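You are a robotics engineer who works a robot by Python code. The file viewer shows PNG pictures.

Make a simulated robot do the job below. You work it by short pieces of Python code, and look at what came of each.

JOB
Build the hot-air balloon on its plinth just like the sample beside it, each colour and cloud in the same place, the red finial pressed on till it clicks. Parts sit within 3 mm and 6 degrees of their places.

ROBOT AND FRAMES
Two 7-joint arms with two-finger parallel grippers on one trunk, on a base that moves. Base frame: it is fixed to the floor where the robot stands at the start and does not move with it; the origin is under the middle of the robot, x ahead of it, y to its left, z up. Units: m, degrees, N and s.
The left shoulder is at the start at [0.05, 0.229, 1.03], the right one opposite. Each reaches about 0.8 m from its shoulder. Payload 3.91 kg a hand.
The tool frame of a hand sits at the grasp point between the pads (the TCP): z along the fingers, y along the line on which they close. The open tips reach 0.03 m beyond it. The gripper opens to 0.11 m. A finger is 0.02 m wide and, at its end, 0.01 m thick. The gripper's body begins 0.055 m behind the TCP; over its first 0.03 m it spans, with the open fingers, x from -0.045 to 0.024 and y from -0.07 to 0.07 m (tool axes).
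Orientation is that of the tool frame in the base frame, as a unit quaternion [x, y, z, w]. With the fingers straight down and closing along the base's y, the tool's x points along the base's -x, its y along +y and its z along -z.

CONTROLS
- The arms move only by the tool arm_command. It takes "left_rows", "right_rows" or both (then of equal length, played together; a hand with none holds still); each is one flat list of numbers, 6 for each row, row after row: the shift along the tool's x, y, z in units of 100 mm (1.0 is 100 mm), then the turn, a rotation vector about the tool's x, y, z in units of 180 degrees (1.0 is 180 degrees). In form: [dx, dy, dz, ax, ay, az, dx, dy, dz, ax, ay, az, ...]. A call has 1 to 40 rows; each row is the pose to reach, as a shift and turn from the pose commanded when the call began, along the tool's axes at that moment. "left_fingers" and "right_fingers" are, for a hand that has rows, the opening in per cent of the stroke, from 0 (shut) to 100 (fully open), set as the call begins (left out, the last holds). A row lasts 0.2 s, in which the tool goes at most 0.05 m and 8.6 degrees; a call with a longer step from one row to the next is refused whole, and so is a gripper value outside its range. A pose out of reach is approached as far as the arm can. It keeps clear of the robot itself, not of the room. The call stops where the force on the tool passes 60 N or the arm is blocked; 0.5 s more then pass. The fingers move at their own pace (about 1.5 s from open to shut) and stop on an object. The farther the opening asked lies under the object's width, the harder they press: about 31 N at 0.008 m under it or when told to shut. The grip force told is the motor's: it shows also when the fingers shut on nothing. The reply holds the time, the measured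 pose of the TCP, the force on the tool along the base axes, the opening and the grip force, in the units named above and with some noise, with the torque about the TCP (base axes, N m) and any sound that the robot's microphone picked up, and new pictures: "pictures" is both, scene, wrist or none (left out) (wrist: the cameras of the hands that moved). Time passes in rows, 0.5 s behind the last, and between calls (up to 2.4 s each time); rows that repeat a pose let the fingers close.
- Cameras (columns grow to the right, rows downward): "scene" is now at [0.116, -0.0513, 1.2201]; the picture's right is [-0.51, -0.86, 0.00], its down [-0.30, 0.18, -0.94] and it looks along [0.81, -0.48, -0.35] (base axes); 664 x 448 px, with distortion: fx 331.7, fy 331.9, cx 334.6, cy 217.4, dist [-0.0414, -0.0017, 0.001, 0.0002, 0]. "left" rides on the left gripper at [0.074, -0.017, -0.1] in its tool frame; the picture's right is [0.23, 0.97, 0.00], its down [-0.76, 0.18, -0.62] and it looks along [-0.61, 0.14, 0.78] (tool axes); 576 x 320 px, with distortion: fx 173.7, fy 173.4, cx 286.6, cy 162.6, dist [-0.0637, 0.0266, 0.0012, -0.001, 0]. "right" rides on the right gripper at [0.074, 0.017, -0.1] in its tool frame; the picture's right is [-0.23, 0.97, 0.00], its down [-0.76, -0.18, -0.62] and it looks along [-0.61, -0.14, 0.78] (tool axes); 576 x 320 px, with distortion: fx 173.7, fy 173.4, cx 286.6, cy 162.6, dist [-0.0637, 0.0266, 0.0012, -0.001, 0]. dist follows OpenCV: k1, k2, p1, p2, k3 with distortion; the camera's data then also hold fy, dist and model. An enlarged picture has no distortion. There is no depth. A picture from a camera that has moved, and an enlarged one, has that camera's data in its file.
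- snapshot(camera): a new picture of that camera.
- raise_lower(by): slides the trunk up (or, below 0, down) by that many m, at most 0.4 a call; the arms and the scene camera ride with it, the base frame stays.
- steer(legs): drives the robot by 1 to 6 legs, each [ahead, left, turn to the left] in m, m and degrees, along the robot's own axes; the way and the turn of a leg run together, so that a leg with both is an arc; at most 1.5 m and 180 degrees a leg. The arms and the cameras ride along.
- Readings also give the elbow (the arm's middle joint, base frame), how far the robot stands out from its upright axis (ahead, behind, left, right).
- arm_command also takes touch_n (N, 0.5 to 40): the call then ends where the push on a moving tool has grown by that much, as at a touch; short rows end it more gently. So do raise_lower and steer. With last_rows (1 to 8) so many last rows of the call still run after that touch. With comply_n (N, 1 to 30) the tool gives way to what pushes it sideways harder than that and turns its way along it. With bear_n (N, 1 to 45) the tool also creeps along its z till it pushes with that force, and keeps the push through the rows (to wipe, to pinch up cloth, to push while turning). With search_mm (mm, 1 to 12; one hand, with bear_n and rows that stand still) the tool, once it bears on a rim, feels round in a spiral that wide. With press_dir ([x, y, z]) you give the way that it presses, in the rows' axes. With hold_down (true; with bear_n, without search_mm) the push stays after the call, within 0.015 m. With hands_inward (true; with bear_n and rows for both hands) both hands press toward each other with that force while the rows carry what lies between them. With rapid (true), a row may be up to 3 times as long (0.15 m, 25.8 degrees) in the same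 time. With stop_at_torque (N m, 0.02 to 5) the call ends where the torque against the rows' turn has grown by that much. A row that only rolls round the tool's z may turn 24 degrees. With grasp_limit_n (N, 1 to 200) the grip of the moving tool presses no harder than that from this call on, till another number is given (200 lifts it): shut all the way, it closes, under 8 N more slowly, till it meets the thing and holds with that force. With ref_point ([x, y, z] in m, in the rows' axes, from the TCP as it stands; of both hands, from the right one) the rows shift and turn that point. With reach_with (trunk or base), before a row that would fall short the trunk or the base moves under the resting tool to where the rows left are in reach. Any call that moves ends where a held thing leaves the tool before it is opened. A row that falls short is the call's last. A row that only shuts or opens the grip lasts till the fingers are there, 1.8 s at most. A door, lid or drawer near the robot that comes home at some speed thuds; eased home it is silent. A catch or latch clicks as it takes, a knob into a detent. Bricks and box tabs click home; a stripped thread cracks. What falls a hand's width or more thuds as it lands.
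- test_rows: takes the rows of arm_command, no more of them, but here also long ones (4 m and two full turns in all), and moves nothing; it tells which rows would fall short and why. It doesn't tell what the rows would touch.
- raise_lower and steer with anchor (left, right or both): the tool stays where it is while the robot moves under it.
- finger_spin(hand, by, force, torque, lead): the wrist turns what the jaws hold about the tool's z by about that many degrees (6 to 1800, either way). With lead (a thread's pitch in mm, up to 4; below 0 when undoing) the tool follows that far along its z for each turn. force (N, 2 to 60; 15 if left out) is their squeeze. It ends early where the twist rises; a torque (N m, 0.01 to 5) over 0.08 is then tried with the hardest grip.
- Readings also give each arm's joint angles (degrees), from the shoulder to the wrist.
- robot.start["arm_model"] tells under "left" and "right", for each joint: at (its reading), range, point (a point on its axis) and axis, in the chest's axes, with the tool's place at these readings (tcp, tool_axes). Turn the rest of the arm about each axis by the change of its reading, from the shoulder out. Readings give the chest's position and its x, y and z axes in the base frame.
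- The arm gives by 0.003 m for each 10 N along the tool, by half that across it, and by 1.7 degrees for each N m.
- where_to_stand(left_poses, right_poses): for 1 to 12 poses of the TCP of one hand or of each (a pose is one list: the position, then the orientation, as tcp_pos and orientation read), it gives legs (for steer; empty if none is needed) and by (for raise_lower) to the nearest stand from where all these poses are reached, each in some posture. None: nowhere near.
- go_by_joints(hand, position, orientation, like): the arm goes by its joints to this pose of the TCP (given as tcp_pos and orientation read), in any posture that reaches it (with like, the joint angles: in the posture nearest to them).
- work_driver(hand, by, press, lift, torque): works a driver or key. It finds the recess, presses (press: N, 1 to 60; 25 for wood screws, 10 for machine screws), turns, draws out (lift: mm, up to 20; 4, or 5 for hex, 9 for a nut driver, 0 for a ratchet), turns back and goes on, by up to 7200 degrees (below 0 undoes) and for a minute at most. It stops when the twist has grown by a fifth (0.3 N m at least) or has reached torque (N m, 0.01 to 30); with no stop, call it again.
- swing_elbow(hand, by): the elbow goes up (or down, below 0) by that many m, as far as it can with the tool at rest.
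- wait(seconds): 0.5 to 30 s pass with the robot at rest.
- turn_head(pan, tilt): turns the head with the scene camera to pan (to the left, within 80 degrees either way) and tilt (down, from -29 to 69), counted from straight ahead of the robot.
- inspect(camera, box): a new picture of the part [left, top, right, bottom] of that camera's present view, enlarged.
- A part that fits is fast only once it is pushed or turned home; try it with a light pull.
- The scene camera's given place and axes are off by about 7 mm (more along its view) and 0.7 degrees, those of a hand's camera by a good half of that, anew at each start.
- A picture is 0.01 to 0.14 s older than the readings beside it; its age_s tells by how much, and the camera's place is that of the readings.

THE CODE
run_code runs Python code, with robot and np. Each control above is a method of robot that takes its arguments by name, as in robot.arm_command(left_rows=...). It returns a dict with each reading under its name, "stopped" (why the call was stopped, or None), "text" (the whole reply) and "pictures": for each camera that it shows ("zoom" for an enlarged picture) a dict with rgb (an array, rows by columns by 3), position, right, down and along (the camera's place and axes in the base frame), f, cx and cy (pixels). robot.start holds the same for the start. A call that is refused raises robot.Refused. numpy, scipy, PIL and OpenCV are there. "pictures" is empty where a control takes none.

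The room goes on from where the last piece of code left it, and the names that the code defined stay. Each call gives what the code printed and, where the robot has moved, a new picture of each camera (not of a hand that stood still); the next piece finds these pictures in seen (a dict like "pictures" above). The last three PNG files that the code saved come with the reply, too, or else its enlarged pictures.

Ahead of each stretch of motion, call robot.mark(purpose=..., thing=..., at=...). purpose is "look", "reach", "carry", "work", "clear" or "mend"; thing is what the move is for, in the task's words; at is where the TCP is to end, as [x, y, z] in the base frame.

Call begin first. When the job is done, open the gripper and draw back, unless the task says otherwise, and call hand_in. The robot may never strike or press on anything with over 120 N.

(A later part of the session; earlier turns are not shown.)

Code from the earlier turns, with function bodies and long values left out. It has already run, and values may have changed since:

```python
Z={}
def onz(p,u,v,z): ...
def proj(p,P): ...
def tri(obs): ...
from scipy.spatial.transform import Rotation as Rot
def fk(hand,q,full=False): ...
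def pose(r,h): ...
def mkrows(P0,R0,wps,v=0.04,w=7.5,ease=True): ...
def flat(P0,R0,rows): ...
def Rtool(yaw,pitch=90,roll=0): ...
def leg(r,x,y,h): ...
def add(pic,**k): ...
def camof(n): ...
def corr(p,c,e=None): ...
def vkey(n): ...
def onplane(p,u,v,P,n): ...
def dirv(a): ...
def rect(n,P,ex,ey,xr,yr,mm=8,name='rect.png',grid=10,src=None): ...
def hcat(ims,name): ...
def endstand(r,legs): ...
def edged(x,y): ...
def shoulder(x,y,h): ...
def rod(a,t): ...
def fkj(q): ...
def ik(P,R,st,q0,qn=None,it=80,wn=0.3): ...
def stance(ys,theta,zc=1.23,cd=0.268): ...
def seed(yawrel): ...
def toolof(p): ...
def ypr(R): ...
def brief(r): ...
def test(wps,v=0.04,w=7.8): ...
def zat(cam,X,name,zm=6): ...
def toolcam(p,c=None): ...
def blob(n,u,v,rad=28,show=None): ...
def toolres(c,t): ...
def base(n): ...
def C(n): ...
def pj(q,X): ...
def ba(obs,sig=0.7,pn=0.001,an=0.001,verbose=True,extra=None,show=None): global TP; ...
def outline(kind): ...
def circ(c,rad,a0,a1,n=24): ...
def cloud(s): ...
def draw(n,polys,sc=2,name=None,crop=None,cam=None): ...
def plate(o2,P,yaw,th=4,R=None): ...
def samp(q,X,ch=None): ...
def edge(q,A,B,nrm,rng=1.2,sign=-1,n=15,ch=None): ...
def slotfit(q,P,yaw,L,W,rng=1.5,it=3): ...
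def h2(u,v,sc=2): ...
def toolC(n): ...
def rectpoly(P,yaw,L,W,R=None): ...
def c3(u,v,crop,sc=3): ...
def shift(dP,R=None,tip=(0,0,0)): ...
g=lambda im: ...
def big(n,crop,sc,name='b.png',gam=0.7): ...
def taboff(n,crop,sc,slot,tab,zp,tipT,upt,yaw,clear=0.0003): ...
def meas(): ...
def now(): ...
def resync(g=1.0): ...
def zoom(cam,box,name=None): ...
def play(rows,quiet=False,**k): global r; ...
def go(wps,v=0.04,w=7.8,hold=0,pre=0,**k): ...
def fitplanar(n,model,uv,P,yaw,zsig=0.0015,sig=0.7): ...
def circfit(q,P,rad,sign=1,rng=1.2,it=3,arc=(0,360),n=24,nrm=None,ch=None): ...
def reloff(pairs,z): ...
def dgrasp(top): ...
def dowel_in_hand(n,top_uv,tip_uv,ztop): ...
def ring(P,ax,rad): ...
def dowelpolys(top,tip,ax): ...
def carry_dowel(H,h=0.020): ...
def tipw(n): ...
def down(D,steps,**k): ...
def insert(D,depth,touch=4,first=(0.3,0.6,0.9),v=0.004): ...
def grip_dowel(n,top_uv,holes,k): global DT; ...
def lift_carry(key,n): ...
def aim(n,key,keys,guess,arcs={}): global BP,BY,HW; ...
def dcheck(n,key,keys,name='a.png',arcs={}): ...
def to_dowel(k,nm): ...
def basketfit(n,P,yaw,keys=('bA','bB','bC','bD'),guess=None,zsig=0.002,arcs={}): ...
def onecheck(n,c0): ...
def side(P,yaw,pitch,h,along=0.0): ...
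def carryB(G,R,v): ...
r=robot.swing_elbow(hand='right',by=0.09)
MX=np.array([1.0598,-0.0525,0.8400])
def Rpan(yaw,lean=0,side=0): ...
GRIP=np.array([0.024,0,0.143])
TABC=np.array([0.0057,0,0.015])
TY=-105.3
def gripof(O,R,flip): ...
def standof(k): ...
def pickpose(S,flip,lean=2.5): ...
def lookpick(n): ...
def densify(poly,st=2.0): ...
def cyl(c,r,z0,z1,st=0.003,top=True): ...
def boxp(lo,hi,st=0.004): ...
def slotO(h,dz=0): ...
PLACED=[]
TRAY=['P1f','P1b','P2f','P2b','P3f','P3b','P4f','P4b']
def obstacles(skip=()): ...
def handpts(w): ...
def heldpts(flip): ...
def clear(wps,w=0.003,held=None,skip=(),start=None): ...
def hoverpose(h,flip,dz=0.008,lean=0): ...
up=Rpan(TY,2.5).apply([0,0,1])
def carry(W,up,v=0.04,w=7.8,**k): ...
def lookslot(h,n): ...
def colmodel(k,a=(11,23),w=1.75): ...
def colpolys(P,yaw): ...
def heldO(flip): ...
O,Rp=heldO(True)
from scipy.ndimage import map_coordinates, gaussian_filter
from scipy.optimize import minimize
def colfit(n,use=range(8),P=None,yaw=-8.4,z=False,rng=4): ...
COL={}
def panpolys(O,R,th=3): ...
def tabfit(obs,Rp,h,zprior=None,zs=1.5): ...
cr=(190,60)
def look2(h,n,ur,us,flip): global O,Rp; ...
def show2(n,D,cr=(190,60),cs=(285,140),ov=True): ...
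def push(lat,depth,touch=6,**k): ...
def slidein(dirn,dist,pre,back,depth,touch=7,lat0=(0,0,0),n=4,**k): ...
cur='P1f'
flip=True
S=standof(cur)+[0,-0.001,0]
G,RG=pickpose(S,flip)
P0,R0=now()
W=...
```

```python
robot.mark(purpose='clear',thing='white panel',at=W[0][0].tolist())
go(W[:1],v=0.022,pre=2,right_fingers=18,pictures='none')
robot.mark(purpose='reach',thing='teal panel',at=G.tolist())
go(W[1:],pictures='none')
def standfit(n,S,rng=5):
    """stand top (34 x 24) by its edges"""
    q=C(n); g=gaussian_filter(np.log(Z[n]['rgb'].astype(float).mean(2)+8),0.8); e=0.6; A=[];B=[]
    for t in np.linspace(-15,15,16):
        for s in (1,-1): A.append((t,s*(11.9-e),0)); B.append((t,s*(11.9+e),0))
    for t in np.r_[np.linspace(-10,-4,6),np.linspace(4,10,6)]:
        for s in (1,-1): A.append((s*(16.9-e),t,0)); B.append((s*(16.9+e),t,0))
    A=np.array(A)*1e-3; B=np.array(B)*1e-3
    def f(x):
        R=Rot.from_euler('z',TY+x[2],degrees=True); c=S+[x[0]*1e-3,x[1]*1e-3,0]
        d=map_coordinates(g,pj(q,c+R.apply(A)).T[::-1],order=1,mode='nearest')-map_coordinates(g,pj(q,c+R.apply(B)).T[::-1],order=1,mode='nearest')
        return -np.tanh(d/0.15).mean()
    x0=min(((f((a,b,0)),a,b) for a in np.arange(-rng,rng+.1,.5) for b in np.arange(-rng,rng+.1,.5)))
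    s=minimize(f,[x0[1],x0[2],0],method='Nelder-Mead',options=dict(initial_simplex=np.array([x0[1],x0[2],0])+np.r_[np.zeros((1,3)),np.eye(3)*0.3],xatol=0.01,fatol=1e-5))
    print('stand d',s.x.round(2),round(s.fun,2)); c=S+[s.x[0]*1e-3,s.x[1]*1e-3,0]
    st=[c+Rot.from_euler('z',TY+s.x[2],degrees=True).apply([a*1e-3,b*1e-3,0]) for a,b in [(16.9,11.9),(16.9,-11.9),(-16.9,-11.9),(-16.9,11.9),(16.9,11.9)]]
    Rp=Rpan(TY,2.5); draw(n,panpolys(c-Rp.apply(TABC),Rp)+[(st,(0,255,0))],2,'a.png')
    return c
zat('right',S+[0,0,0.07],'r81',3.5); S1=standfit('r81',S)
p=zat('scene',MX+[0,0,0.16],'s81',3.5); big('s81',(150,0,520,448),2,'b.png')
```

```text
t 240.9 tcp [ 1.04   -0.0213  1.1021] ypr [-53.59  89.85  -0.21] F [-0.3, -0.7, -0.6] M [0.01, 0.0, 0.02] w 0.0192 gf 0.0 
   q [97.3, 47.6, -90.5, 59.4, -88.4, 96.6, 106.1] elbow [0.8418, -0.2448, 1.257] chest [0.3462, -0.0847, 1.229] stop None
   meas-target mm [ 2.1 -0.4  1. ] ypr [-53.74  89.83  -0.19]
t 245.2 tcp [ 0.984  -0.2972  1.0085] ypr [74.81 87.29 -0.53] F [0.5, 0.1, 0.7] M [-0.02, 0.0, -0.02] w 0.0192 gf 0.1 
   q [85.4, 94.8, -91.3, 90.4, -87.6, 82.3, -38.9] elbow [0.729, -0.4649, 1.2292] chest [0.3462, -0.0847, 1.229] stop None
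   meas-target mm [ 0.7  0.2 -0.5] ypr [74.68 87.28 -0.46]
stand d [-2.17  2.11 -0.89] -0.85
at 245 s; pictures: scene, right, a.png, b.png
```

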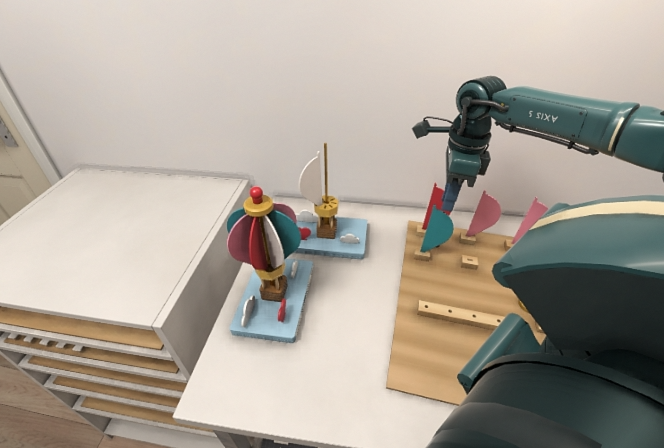

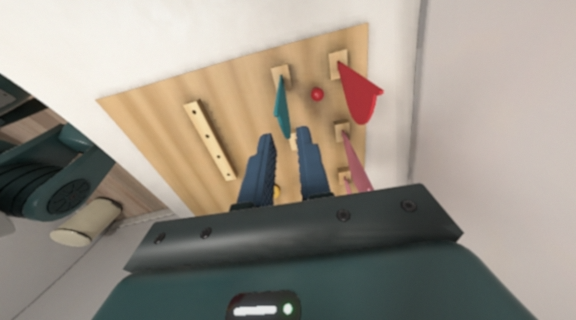

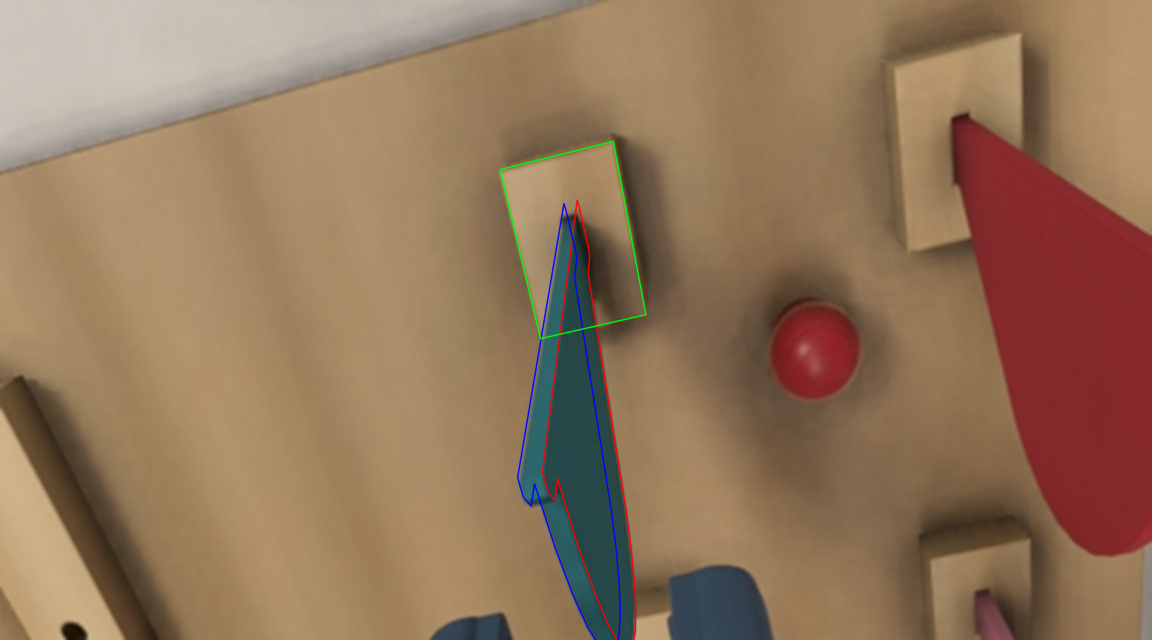

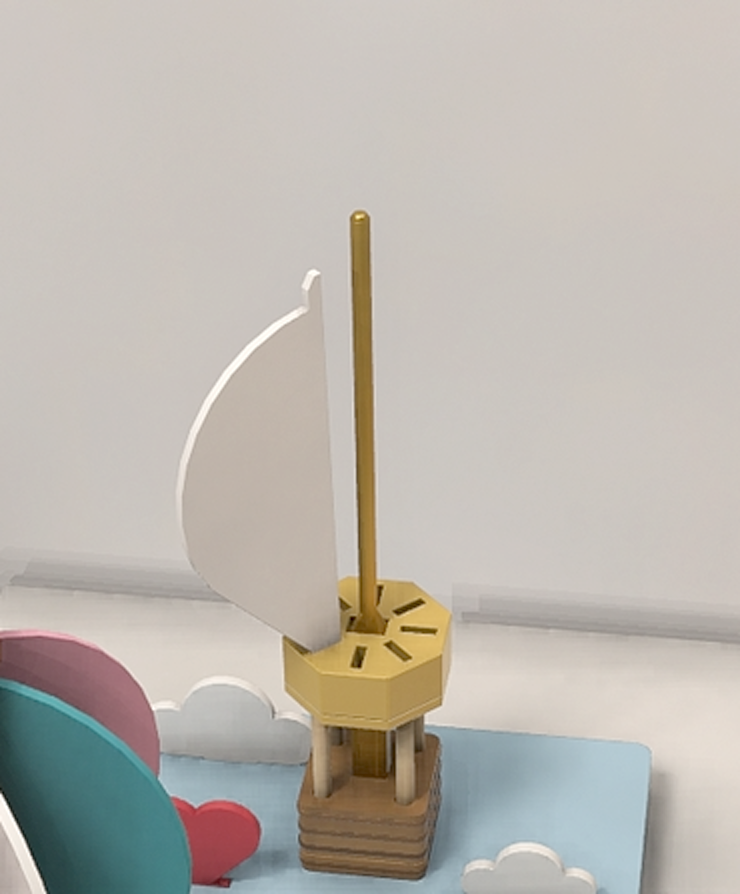

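```python
S=S1; G,RG=pickpose(S,flip); h=171.3
MXH=np.array([-0.0002,0.0012,0])
def hov(h,flip,dz=0.007):
    P,R=hoverpose(h,flip,dz); return P+MXH+0.0008*dirv(h),R
H=hov(h,flip); print(G,H[0])
W=[(np.array([0.981,-0.275,1.05]),Rtool(68,88.5)),(np.array([0.985,-0.19,1.095]),Rtool(35,90)),(np.array([1.0,-0.085,1.103]),Rtool(2,90)),(H[0]+0.008*dirv(h)+[0,-0.002,0.012],Rtool(-8,90)),H]
clear([(G+0.024*up,RG)]+W,held=heldpts(flip),skip=[cur],start=(G,RG)); test([(G,RG),(G+0.024*up,RG)]+W+[(H[0]-[0,0,0.025],H[1])])
```

```text
[ 0.98155596 -0.29379323  0.96877994] [ 1.02391537 -0.04583948  1.0808    ]
clear mm: {'hand-slot126': (np.float64(9.8), 0.98), 'hand-mast': (np.float64(22.5), 0.98), 'held-collar': (np.float64(7.0), 0.98), 'held-mast': (np.float64(9.6), 0.98), 'held-slot126': (np.float64(8.3), 0.98)}
16 every row is in reach
at 245 s; pictures: scene
```

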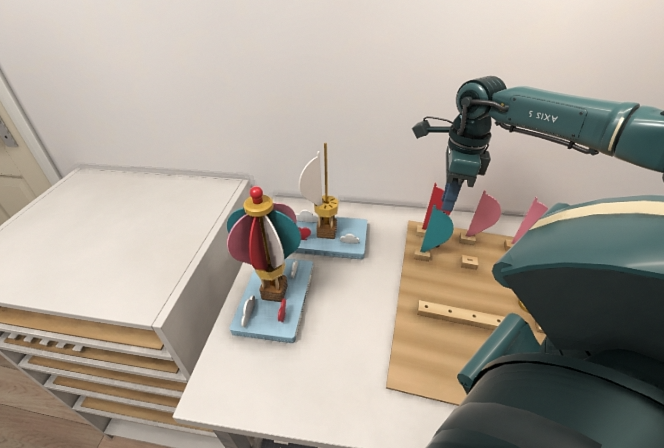

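```python
def grip(G,RG,name):
    robot.mark(purpose='reach',thing=name,at=G.tolist())
    go([(G+0.022*up,RG),(G,RG)],v=0.012,pictures='none')
    play([now()],right_fingers=0,pictures='none')
    return 0.0015<r['right_grip_width']<0.004 and r['right_finger_force']>10 and np.linalg.norm(r['right_ft_force'])<4
if grip(G,RG,'teal panel'):
    robot.mark(purpose='carry',thing='teal panel',at=(H[0]-[0,0,0.025]).tolist())
    carry(W,up,pictures='none')
    look2(h,'82',[0,1,2,5,6,7],[5,6,7],flip)
    D0=O-COL['r82'][0]; show2('82',D0,cs=(255,130))
```

```text
t 246.5 tcp [ 0.9828 -0.2936  0.968 ] ypr [74.64 87.75 -0.3 ] F [-0.1, 0.0, 0.4] M [-0.04, 0.01, -0.01] w 0.0192 gf 0.0 
   q [81.3, 93.5, -94.6, 90.2, -87.9, 75.2, -37.8] elbow [0.7334, -0.4609, 1.2268] chest [0.3463, -0.0848, 1.229] stop None
   meas-target mm [ 0.8  0.1 -0.3] ypr [74.61 87.71 -0.29]
t 247.3 tcp [ 0.9829 -0.2937  0.968 ] ypr [74.64 87.75 -0.3 ] F [-0.6, -0.5, 0.7] M [0.0, -0.02, -0.03] w 0.002 gf 30.6 
   q [81.3, 93.5, -94.5, 90.2, -87.9, 75.2, -37.8] elbow [0.7334, -0.4609, 1.2268] chest [0.3463, -0.0848, 1.229] stop None
   meas-target mm [ 0.7 -0.  -0.3] ypr [74.61 87.7  -0.27]
t 251.2 tcp [ 1.0219 -0.0448  1.0796] ypr [-8.380e+00  8.989e+01 -1.000e-02] F [0.7, -0.6, 0.3] M [-0.02, -0.04, -0.01] w 0.002 gf 18.6 
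   q [94.8, 54.5, -90.1, 69.7, -88.8, 94.6, 64.3] elbow [0.8397, -0.2804, 1.2455] chest [0.3462, -0.0849, 1.2289] stop None
   meas-target mm [-1.9  1.1 -1. ] ypr [-8.51 89.89  0.11]
r82 collar d mm [-0.06  0.93] yaw -9.46 score -0.72
s82 collar d mm [ 1.95 -0.02] yaw -9.47 score -0.73
at 251 s; pictures: scene, right, a.png, b.png
```

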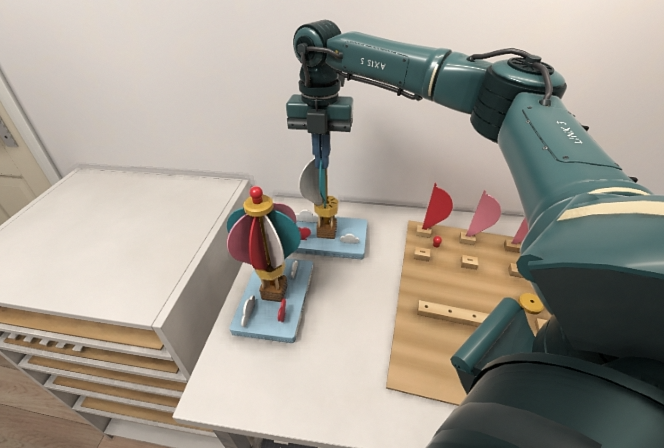

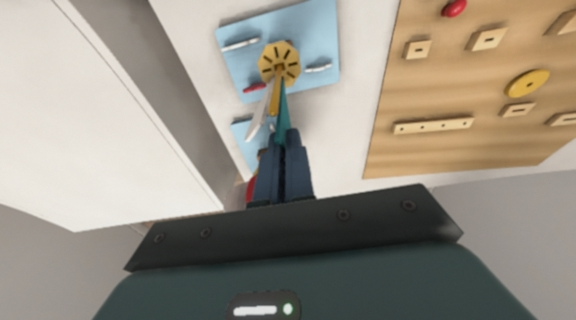

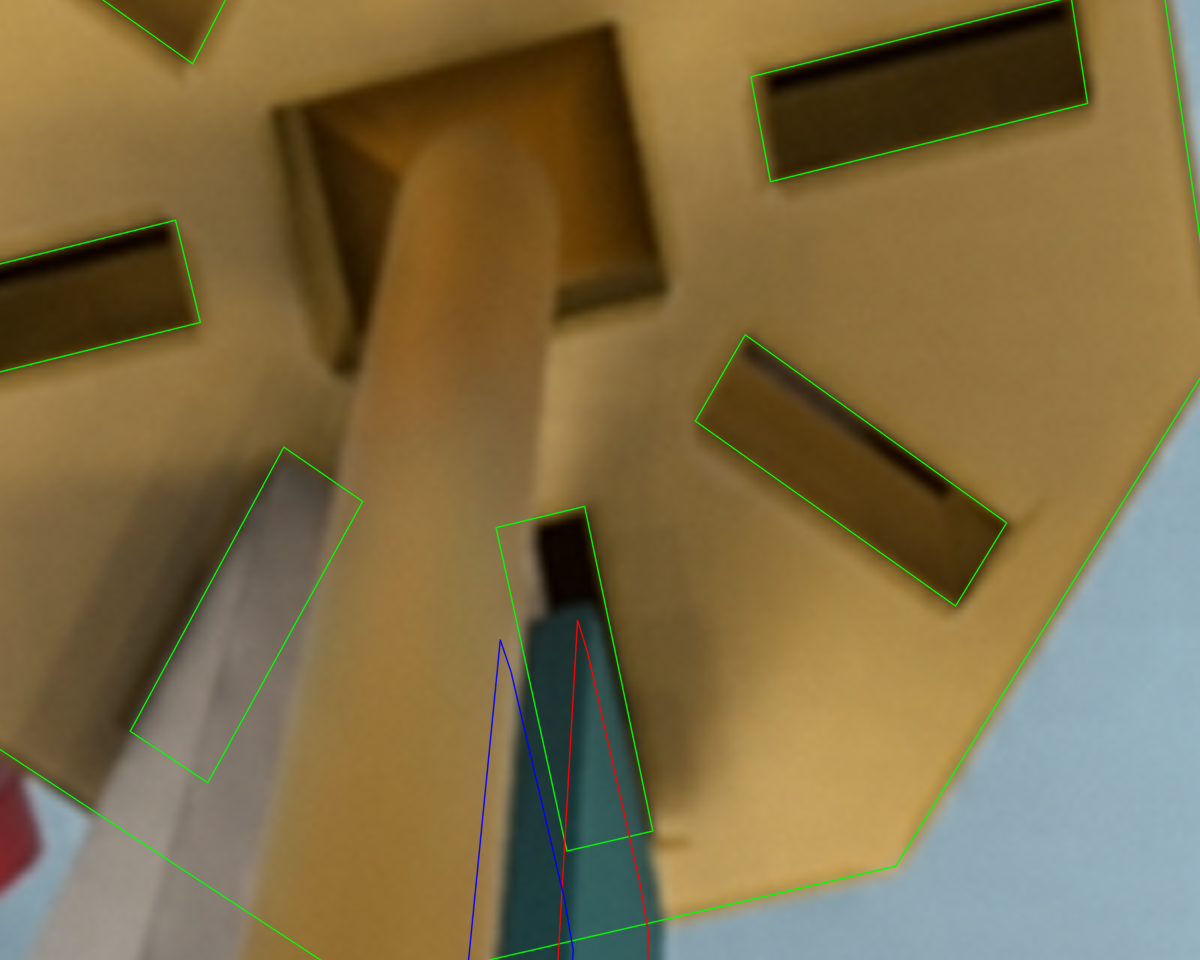

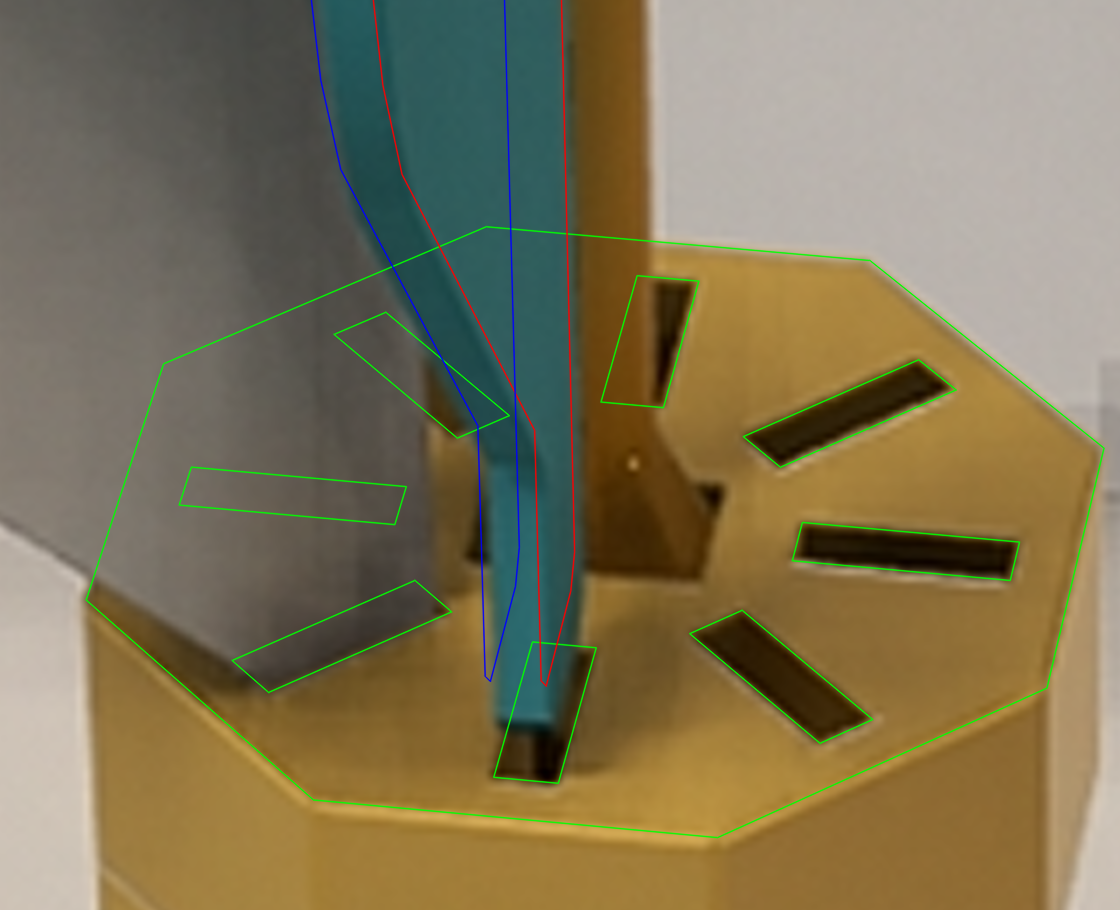

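```python
cs=(255,130)
obs=[('s82',(11.4,-1.5,1.5),c3(497,717,cs,7)),('s82',(11.4,1.5,1.5),c3(553,721,cs,7)),('s82',(11.4,-1.5,18),c3(490,462,cs,7)),
('r82',(0,1.5,1.5),c3(594,600,cr,6)),('r82',(11.4,1.5,1.5),c3(664,915,cr,6))]
D,mv=tabfit(obs,Rp,h); show2('82',D,cs=cs); print((D-D0)*1000, Rp.inv().apply(D-D0)*1000)
```

```text
tab centre off: radial 1.97 left 0.29 height 4.07 res [-0.  -0.5 -0.  -0.3 -0.   0.7  0.1  0.5  0.  -0.5]
[-0.19511263 -0.59697439 -2.470661  ] [ 0.10539208  0.61756356 -2.47105664]
at 251 s; pictures: a.png, b.png
```

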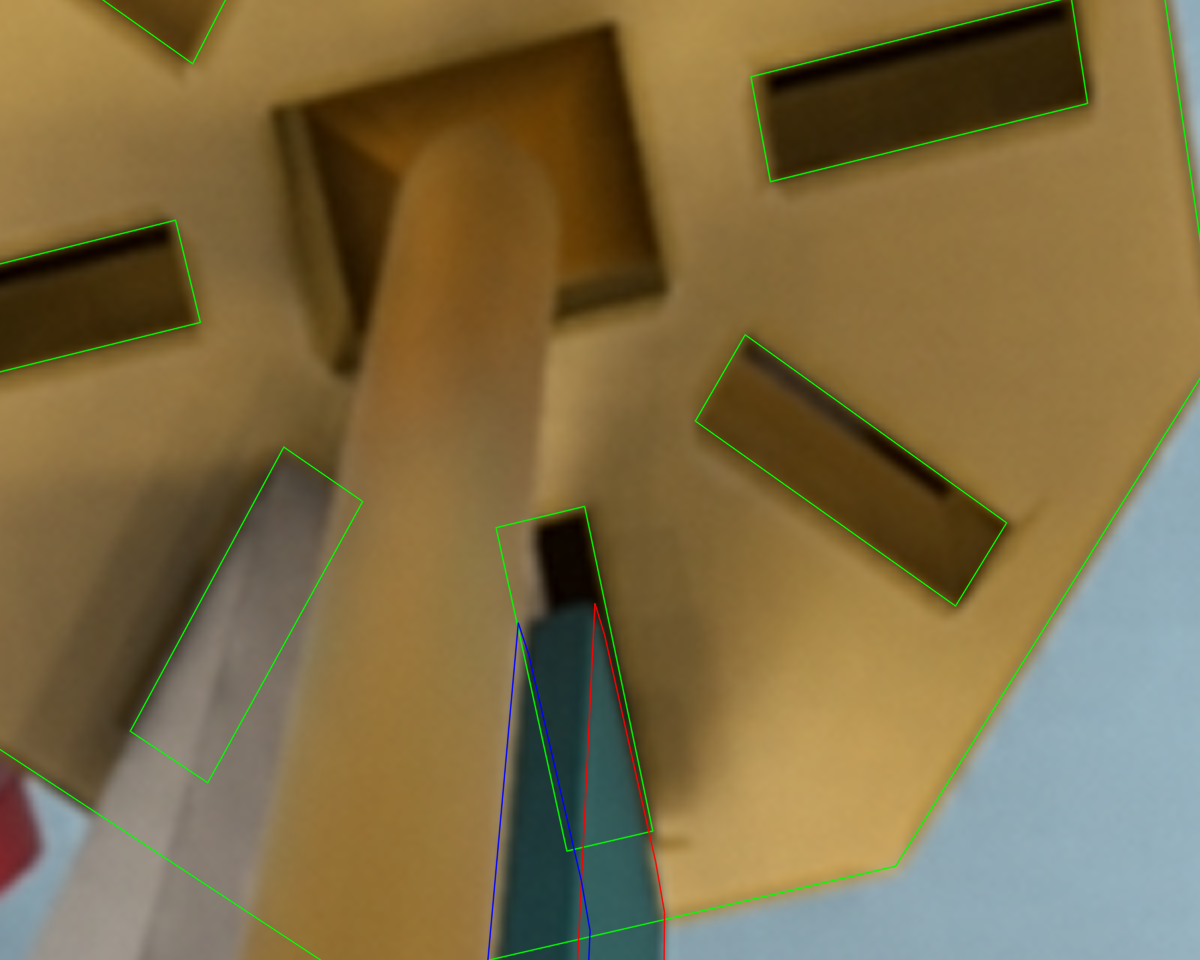

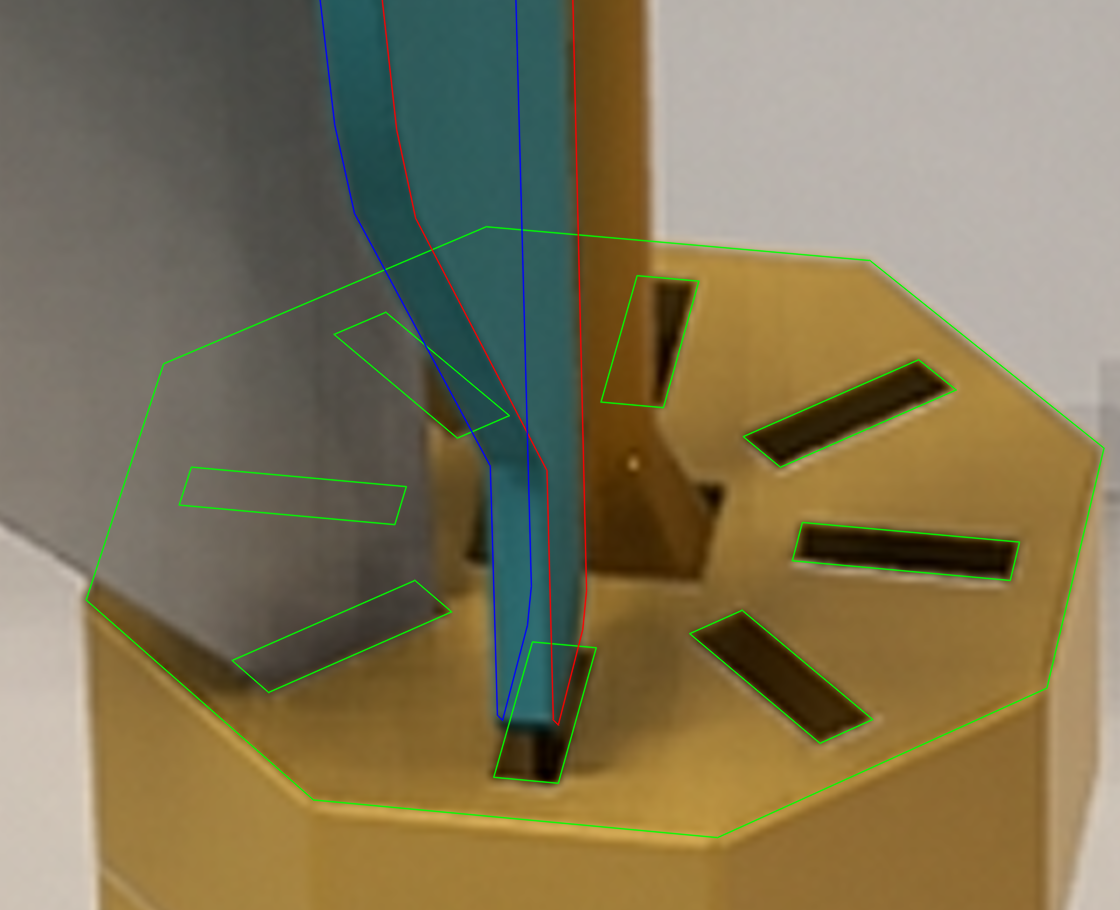

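```python
def goin(mv,dyaw=0,touch=5,depth=0.021,flip=True):
    P0,R0=now(); tip=Rtool(180 if flip else 0,90).inv().apply(np.array([0.0057,0,0])-GRIP); T0=P0+R0.apply(tip)
    lat=np.array([mv[0],mv[1],0]); H=-mv[2]; rows=[]
    prof=[(0.55,0.25*H),(0.95,0.5*H),(1,0.75*H),(1,H-0.0002),(1,H+0.0012),(1,H+0.003)]
    while prof[-1][1]<H+depth: prof.append((1,min(prof[-1][1]+0.004,H+depth)))
    for f,z in prof:
        R=Rot.from_euler('z',dyaw*f,degrees=True)*R0; rows.append((T0+lat*f-[0,0,z]-R.apply(tip),R))
    z0=meas()[0]; play(rows,touch_n=touch,pictures='none'); w=(meas()[0]-z0)*1000; print('   went',w.round(1),'past the mouth',round(-w[2]-H*1000,1)); return -w[2]-H*1000
dp=goin(mv,-0.8)
look2(h,'83',[0,1,2,5,6,7],[5,6,7],flip); show2('83',np.r_[(0.0113*dirv(h-0.7))[:2],-dp*1e-3],cs=(255,150))
```

```text
t 253.7 tcp [ 1.0242 -0.046   1.0563] ypr [-9.060e+00  8.977e+01 -2.000e-02] F [-0.2, 0.3, 3.1] M [0.0, -0.02, 0.01] w 0.002 gf 18.8 
   q [92.4, 54.6, -90.4, 69.7, -89.4, 91.8, 64.9] elbow [0.837, -0.2841, 1.2338] chest [0.3458, -0.0849, 1.2289] stop None
   meas-target mm [-1.2 -0.3  0.6] ypr [-9.240e+00  8.968e+01  1.000e-02]
   went [  1.7  -0.7 -24. ] past the mouth 19.9
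r83 collar d mm [0.7  1.41] yaw -9.27 score -0.6
s83 collar d mm [2.01 0.22] yaw -8.75 score -0.74
at 254 s; pictures: scene, right, a.png, b.png
```

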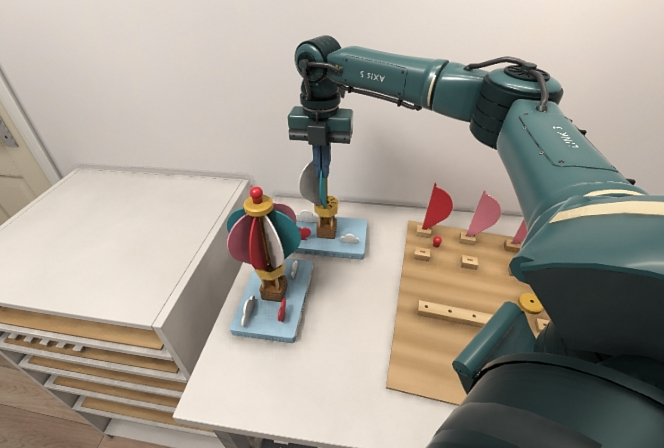

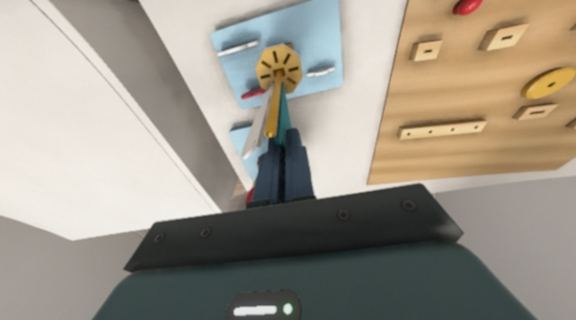

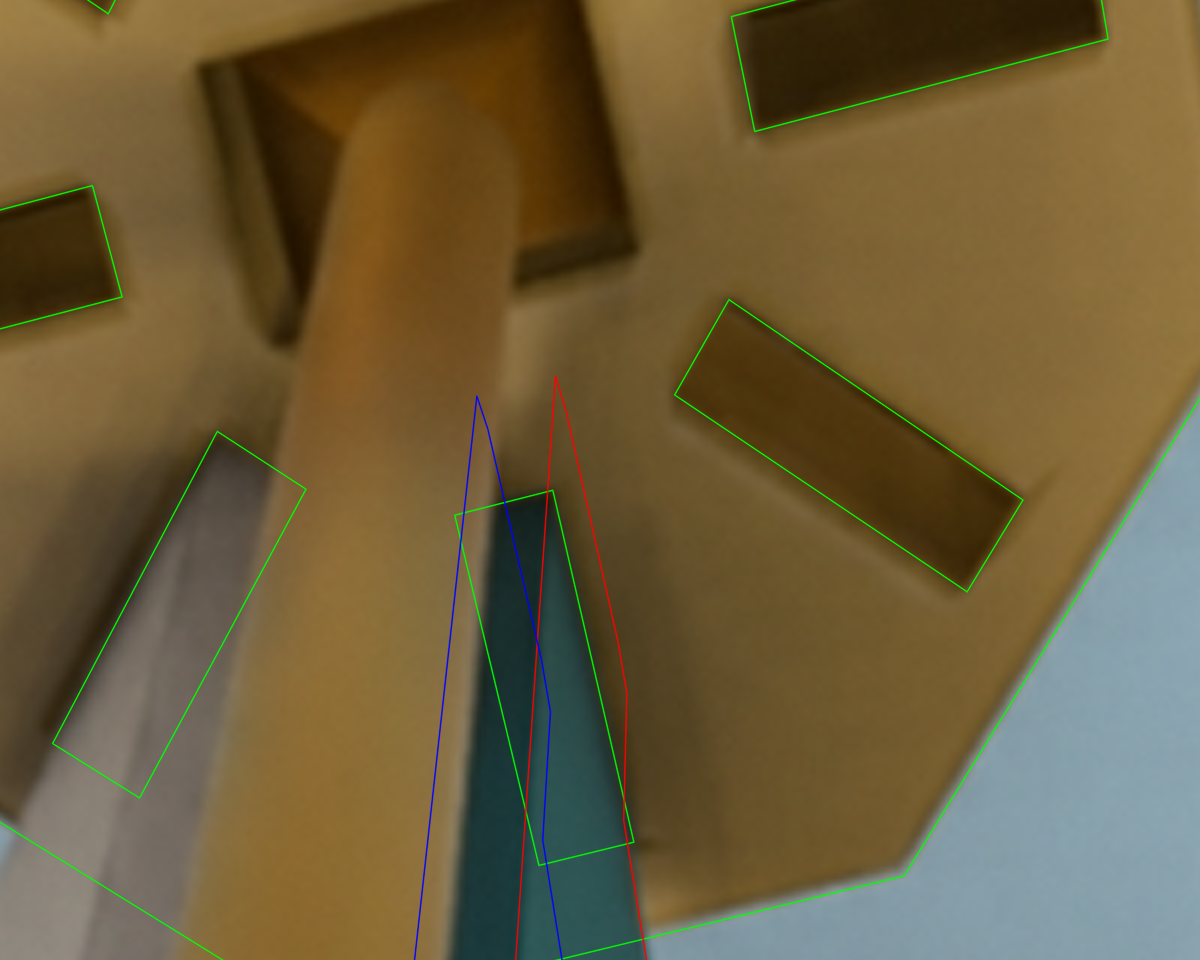

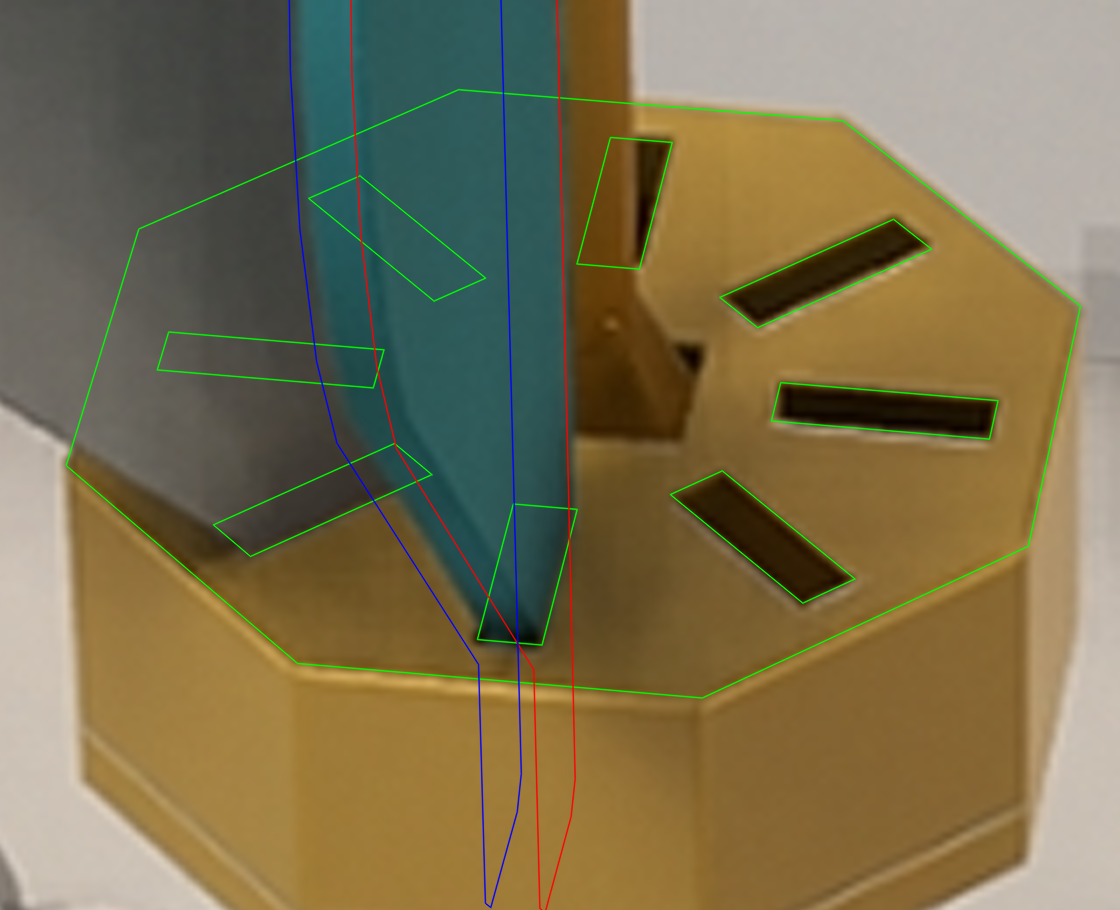

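```python
TRAY.remove('P1f'); PLACED.append(171.3)
cur='P2b'; flip=True; S=standof(cur)+[-0.0005,0,0]; G,RG=pickpose(S,flip); print(G)
P0,R0=now()
W=[(P0+[0,0,0.045],R0),(P0+[-0.006,-0.022,0.06],Rtool(-3,90)),(np.array([1.025,-0.17,1.10]),Rtool(25,90)),(np.array([1.03,-0.35,1.06]),Rtool(62,88.5)),(G+0.06*up+[0,0.004,0],Rtool(73,87.5)),(G+0.04*up,RG)]
clear(W[:1],w=0.01); clear(W[1:],w=0.02,start=W[0]); test(W)
```

```text
[ 1.03030929 -0.41616556  0.96877994]
clear mm: {'hand-mast': (np.float64(21.8), 0.17), 'hand-slot126': (np.float64(5.9), 0.0), 'hand-slot171': (np.float64(2.8), 0.17)}
clear mm: {'hand-mast': (np.float64(24.3), 0.0), 'hand-slot126': (np.float64(17.9), 0.0), 'hand-slot171': (np.float64(15.2), 0.0), 'hand-P2b': (np.float64(13.8), 0.98)}
15 every row is in reach
at 254 s; pictures: scene
```

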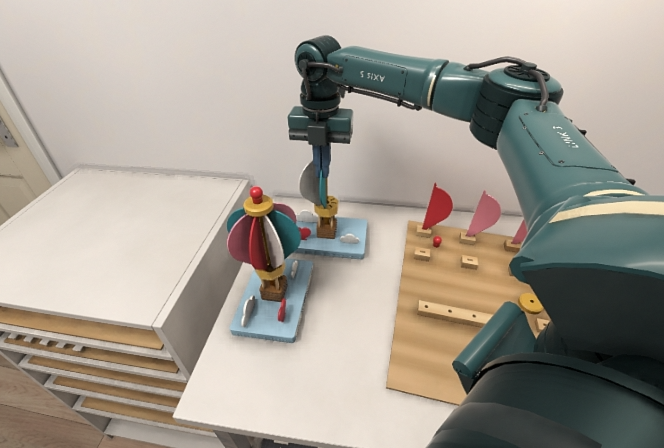

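```python
def release(name,W,op=10):
    robot.mark(purpose='clear',thing=name,at=W[0][0].tolist())
    go(W[:1],v=0.022,pre=2,right_fingers=op,pictures='none')
release('teal panel',W)
robot.mark(purpose='reach',thing='pink panel',at=G.tolist())
go(W[1:],right_fingers=18,pictures='none')
zat('right',S+[0,0,0.07],'r84',3.5); S1=standfit('r84',S)
p=zat('scene',MX+[0,0,0.16],'s84',3.5); big('s84',(150,0,520,448),2,'b.png')
```

```text
t 255.6 tcp [ 1.0263 -0.0465  1.0995] ypr [-9.17 90.22  0.13] F [-0.9, 0.3, -0.6] M [0.0, 0.01, 0.04] w 0.0113 gf 0.3 
   q [96.5, 53.8, -88.8, 68.0, -88.6, 97.6, 64.1] elbow [0.8365, -0.2786, 1.2542] chest [0.3463, -0.0848, 1.2289] stop None
   meas-target mm [ 0.6 -1.4 -0.8] ypr [-9.22 90.19  0.11]
t 258.5 tcp [ 1.0325 -0.4186  1.0083] ypr [ 7.480e+01  8.739e+01 -2.000e-02] F [0.6, 0.3, 1.2] M [0.05, 0.01, 0.02] w 0.0195 gf 0.0 
   q [84.8, 94.2, -91.7, 64.6, -84.4, 82.9, -64.2] elbow [0.7343, -0.4656, 1.2272] chest [0.3462, -0.0848, 1.2289] stop None
   meas-target mm [ 3.2 -1.4 -0.6] ypr [7.469e+01 8.733e+01 1.000e-02]
stand d [ 1.05  1.02 -0.04] -0.86
at 259 s; pictures: scene, right, a.png, b.png
```

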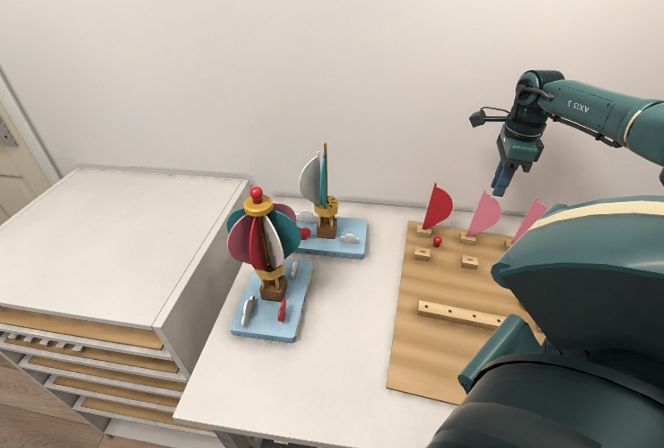

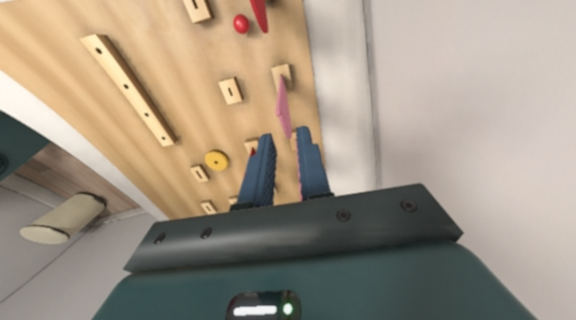

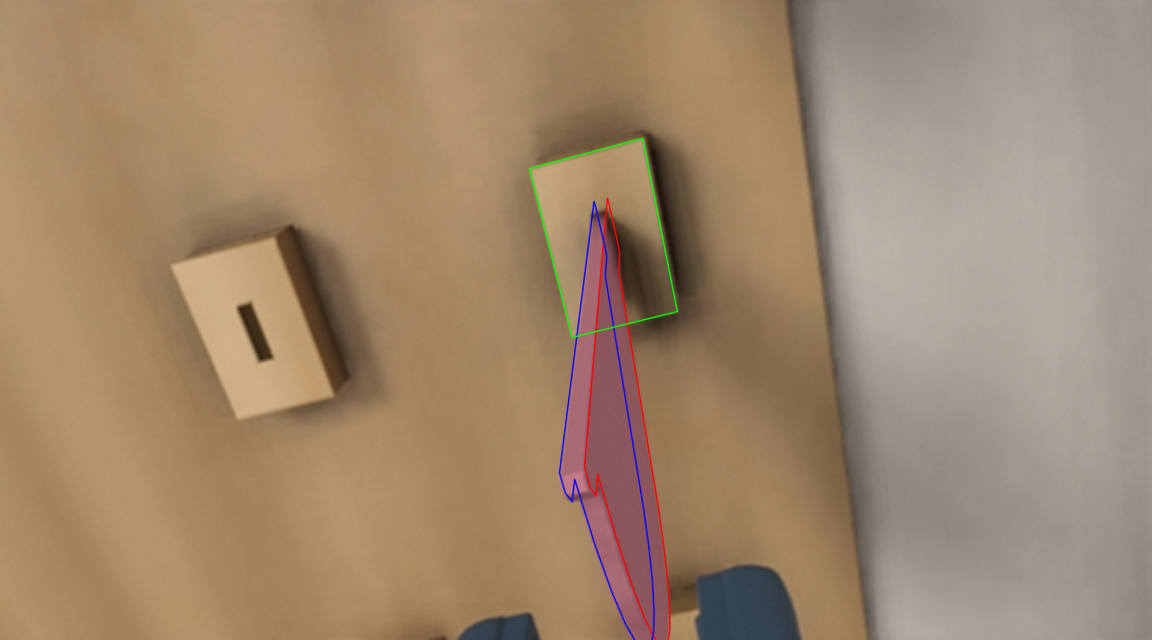

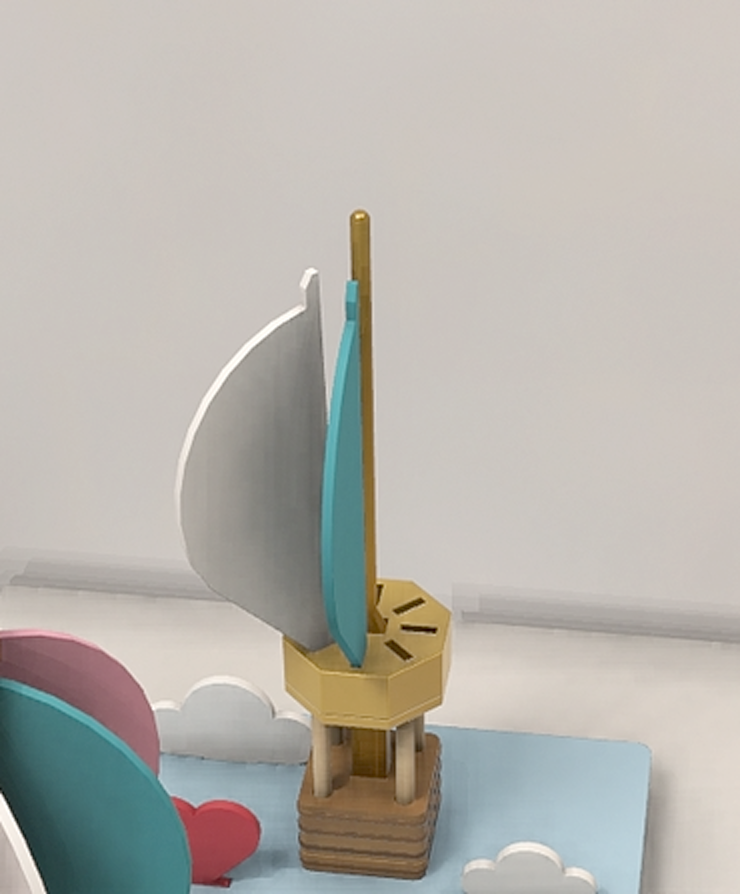

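```python
S=S1; G,RG=pickpose(S,flip); h=-143.7
H=hov(h,flip); print(G,H[0])
W=[(np.array([1.015,-0.385,1.04]),Rtool(70,88.5)),(np.array([1.0,-0.28,1.085]),Rtool(58,90)),(np.array([1.008,-0.13,1.10]),Rtool(42,90)),(H[0]+0.012*dirv(h)+[0,-0.002,0.012],Rtool(37,90)),H]
clear([(G+0.024*up,RG)]+W,held=heldpts(flip),skip=[cur],start=(G,RG)); ok=test([(G,RG),(G+0.024*up,RG)]+W+[(H[0]-[0,0,0.025],H[1])])
```

```text
[ 1.03135795 -0.41514463  0.96877994] [ 1.03050599 -0.07267168  1.0808    ]
clear mm: {'hand-slot171': (np.float64(9.2), 0.98), 'hand-mast': (np.float64(21.6), 0.98), 'hand-slot126': (np.float64(25.6), 0.98), 'held-P1b': (np.float64(29.4), 0.23), 'held-collar': (np.float64(7.1), 0.98), 'held-slot171': (np.float64(8.0), 0.98), 'held-mast': (np.float64(8.7), 0.98), 'held-slot126': (np.float64(15.7), 0.98)}
14 every row is in reach
at 259 s; pictures: scene
```

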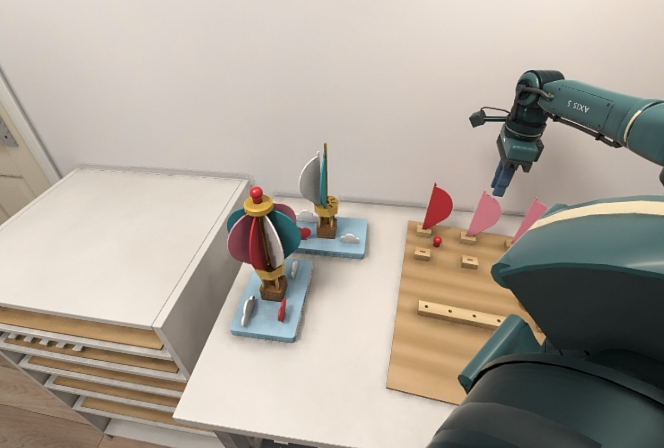

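```python
if grip(G,RG,'pink panel'):
    robot.mark(purpose='carry',thing='pink panel',at=(H[0]-[0,0,0.025]).tolist())
    carry(W,up,pictures='none')
    look2(h,'85',[0,1,2,6,7],[5,6,7],flip)
    D0=O-COL['r85'][0]; cs=(235,130); show2('85',D0,cs=cs)
```

```text
t 259.8 tcp [ 1.031  -0.4149  0.9673] ypr [ 7.473e+01  8.739e+01 -2.000e-02] F [-0.3, -0.4, 0.2] M [0.04, 0.03, 0.0] w 0.0195 gf 0.0 
   q [80.5, 92.9, -95.7, 64.3, -80.4, 75.4, -64.2] elbow [0.7359, -0.4568, 1.2277] chest [0.3463, -0.0848, 1.2289] stop None
   meas-target mm [-0.2 -0.6 -1.4] ypr [ 7.467e+01  8.739e+01 -1.000e-02]
t 261.1 tcp [ 1.0306 -0.4148  0.9673] ypr [74.72 87.44  0.23] F [1.9, 1.0, -0.5] M [0.06, -0.18, 0.04] w 0.002 gf 30.5 
   q [80.5, 93.2, -95.7, 64.8, -80.6, 75.1, -63.9] elbow [0.7365, -0.461, 1.2262] chest [0.3464, -0.0848, 1.2289] stop None
   meas-target mm [-0.4  0.3 -1. ] ypr [74.65 87.37  0.24]
t 264.6 tcp [ 1.0303 -0.0727  1.0813] ypr [36.11 90.07  0.22] F [0.8, -0.5, -0.3] M [0.02, -0.02, -0.06] w 0.0025 gf 19.1 
   q [89.0, 57.5, -80.4, 70.4, -93.6, 98.2, 17.0] elbow [0.8348, -0.2983, 1.2291] chest [0.3454, -0.0849, 1.2289] stop None
   meas-target mm [-1.2  0.6  0.5] ypr [36.01 90.05  0.16]
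r85 collar d mm [0.51 0.31] yaw -9.1 score -0.72
s85 collar d mm [1.99 0.19] yaw -8.61 score -0.39
at 265 s; pictures: scene, right, a.png, b.png
```

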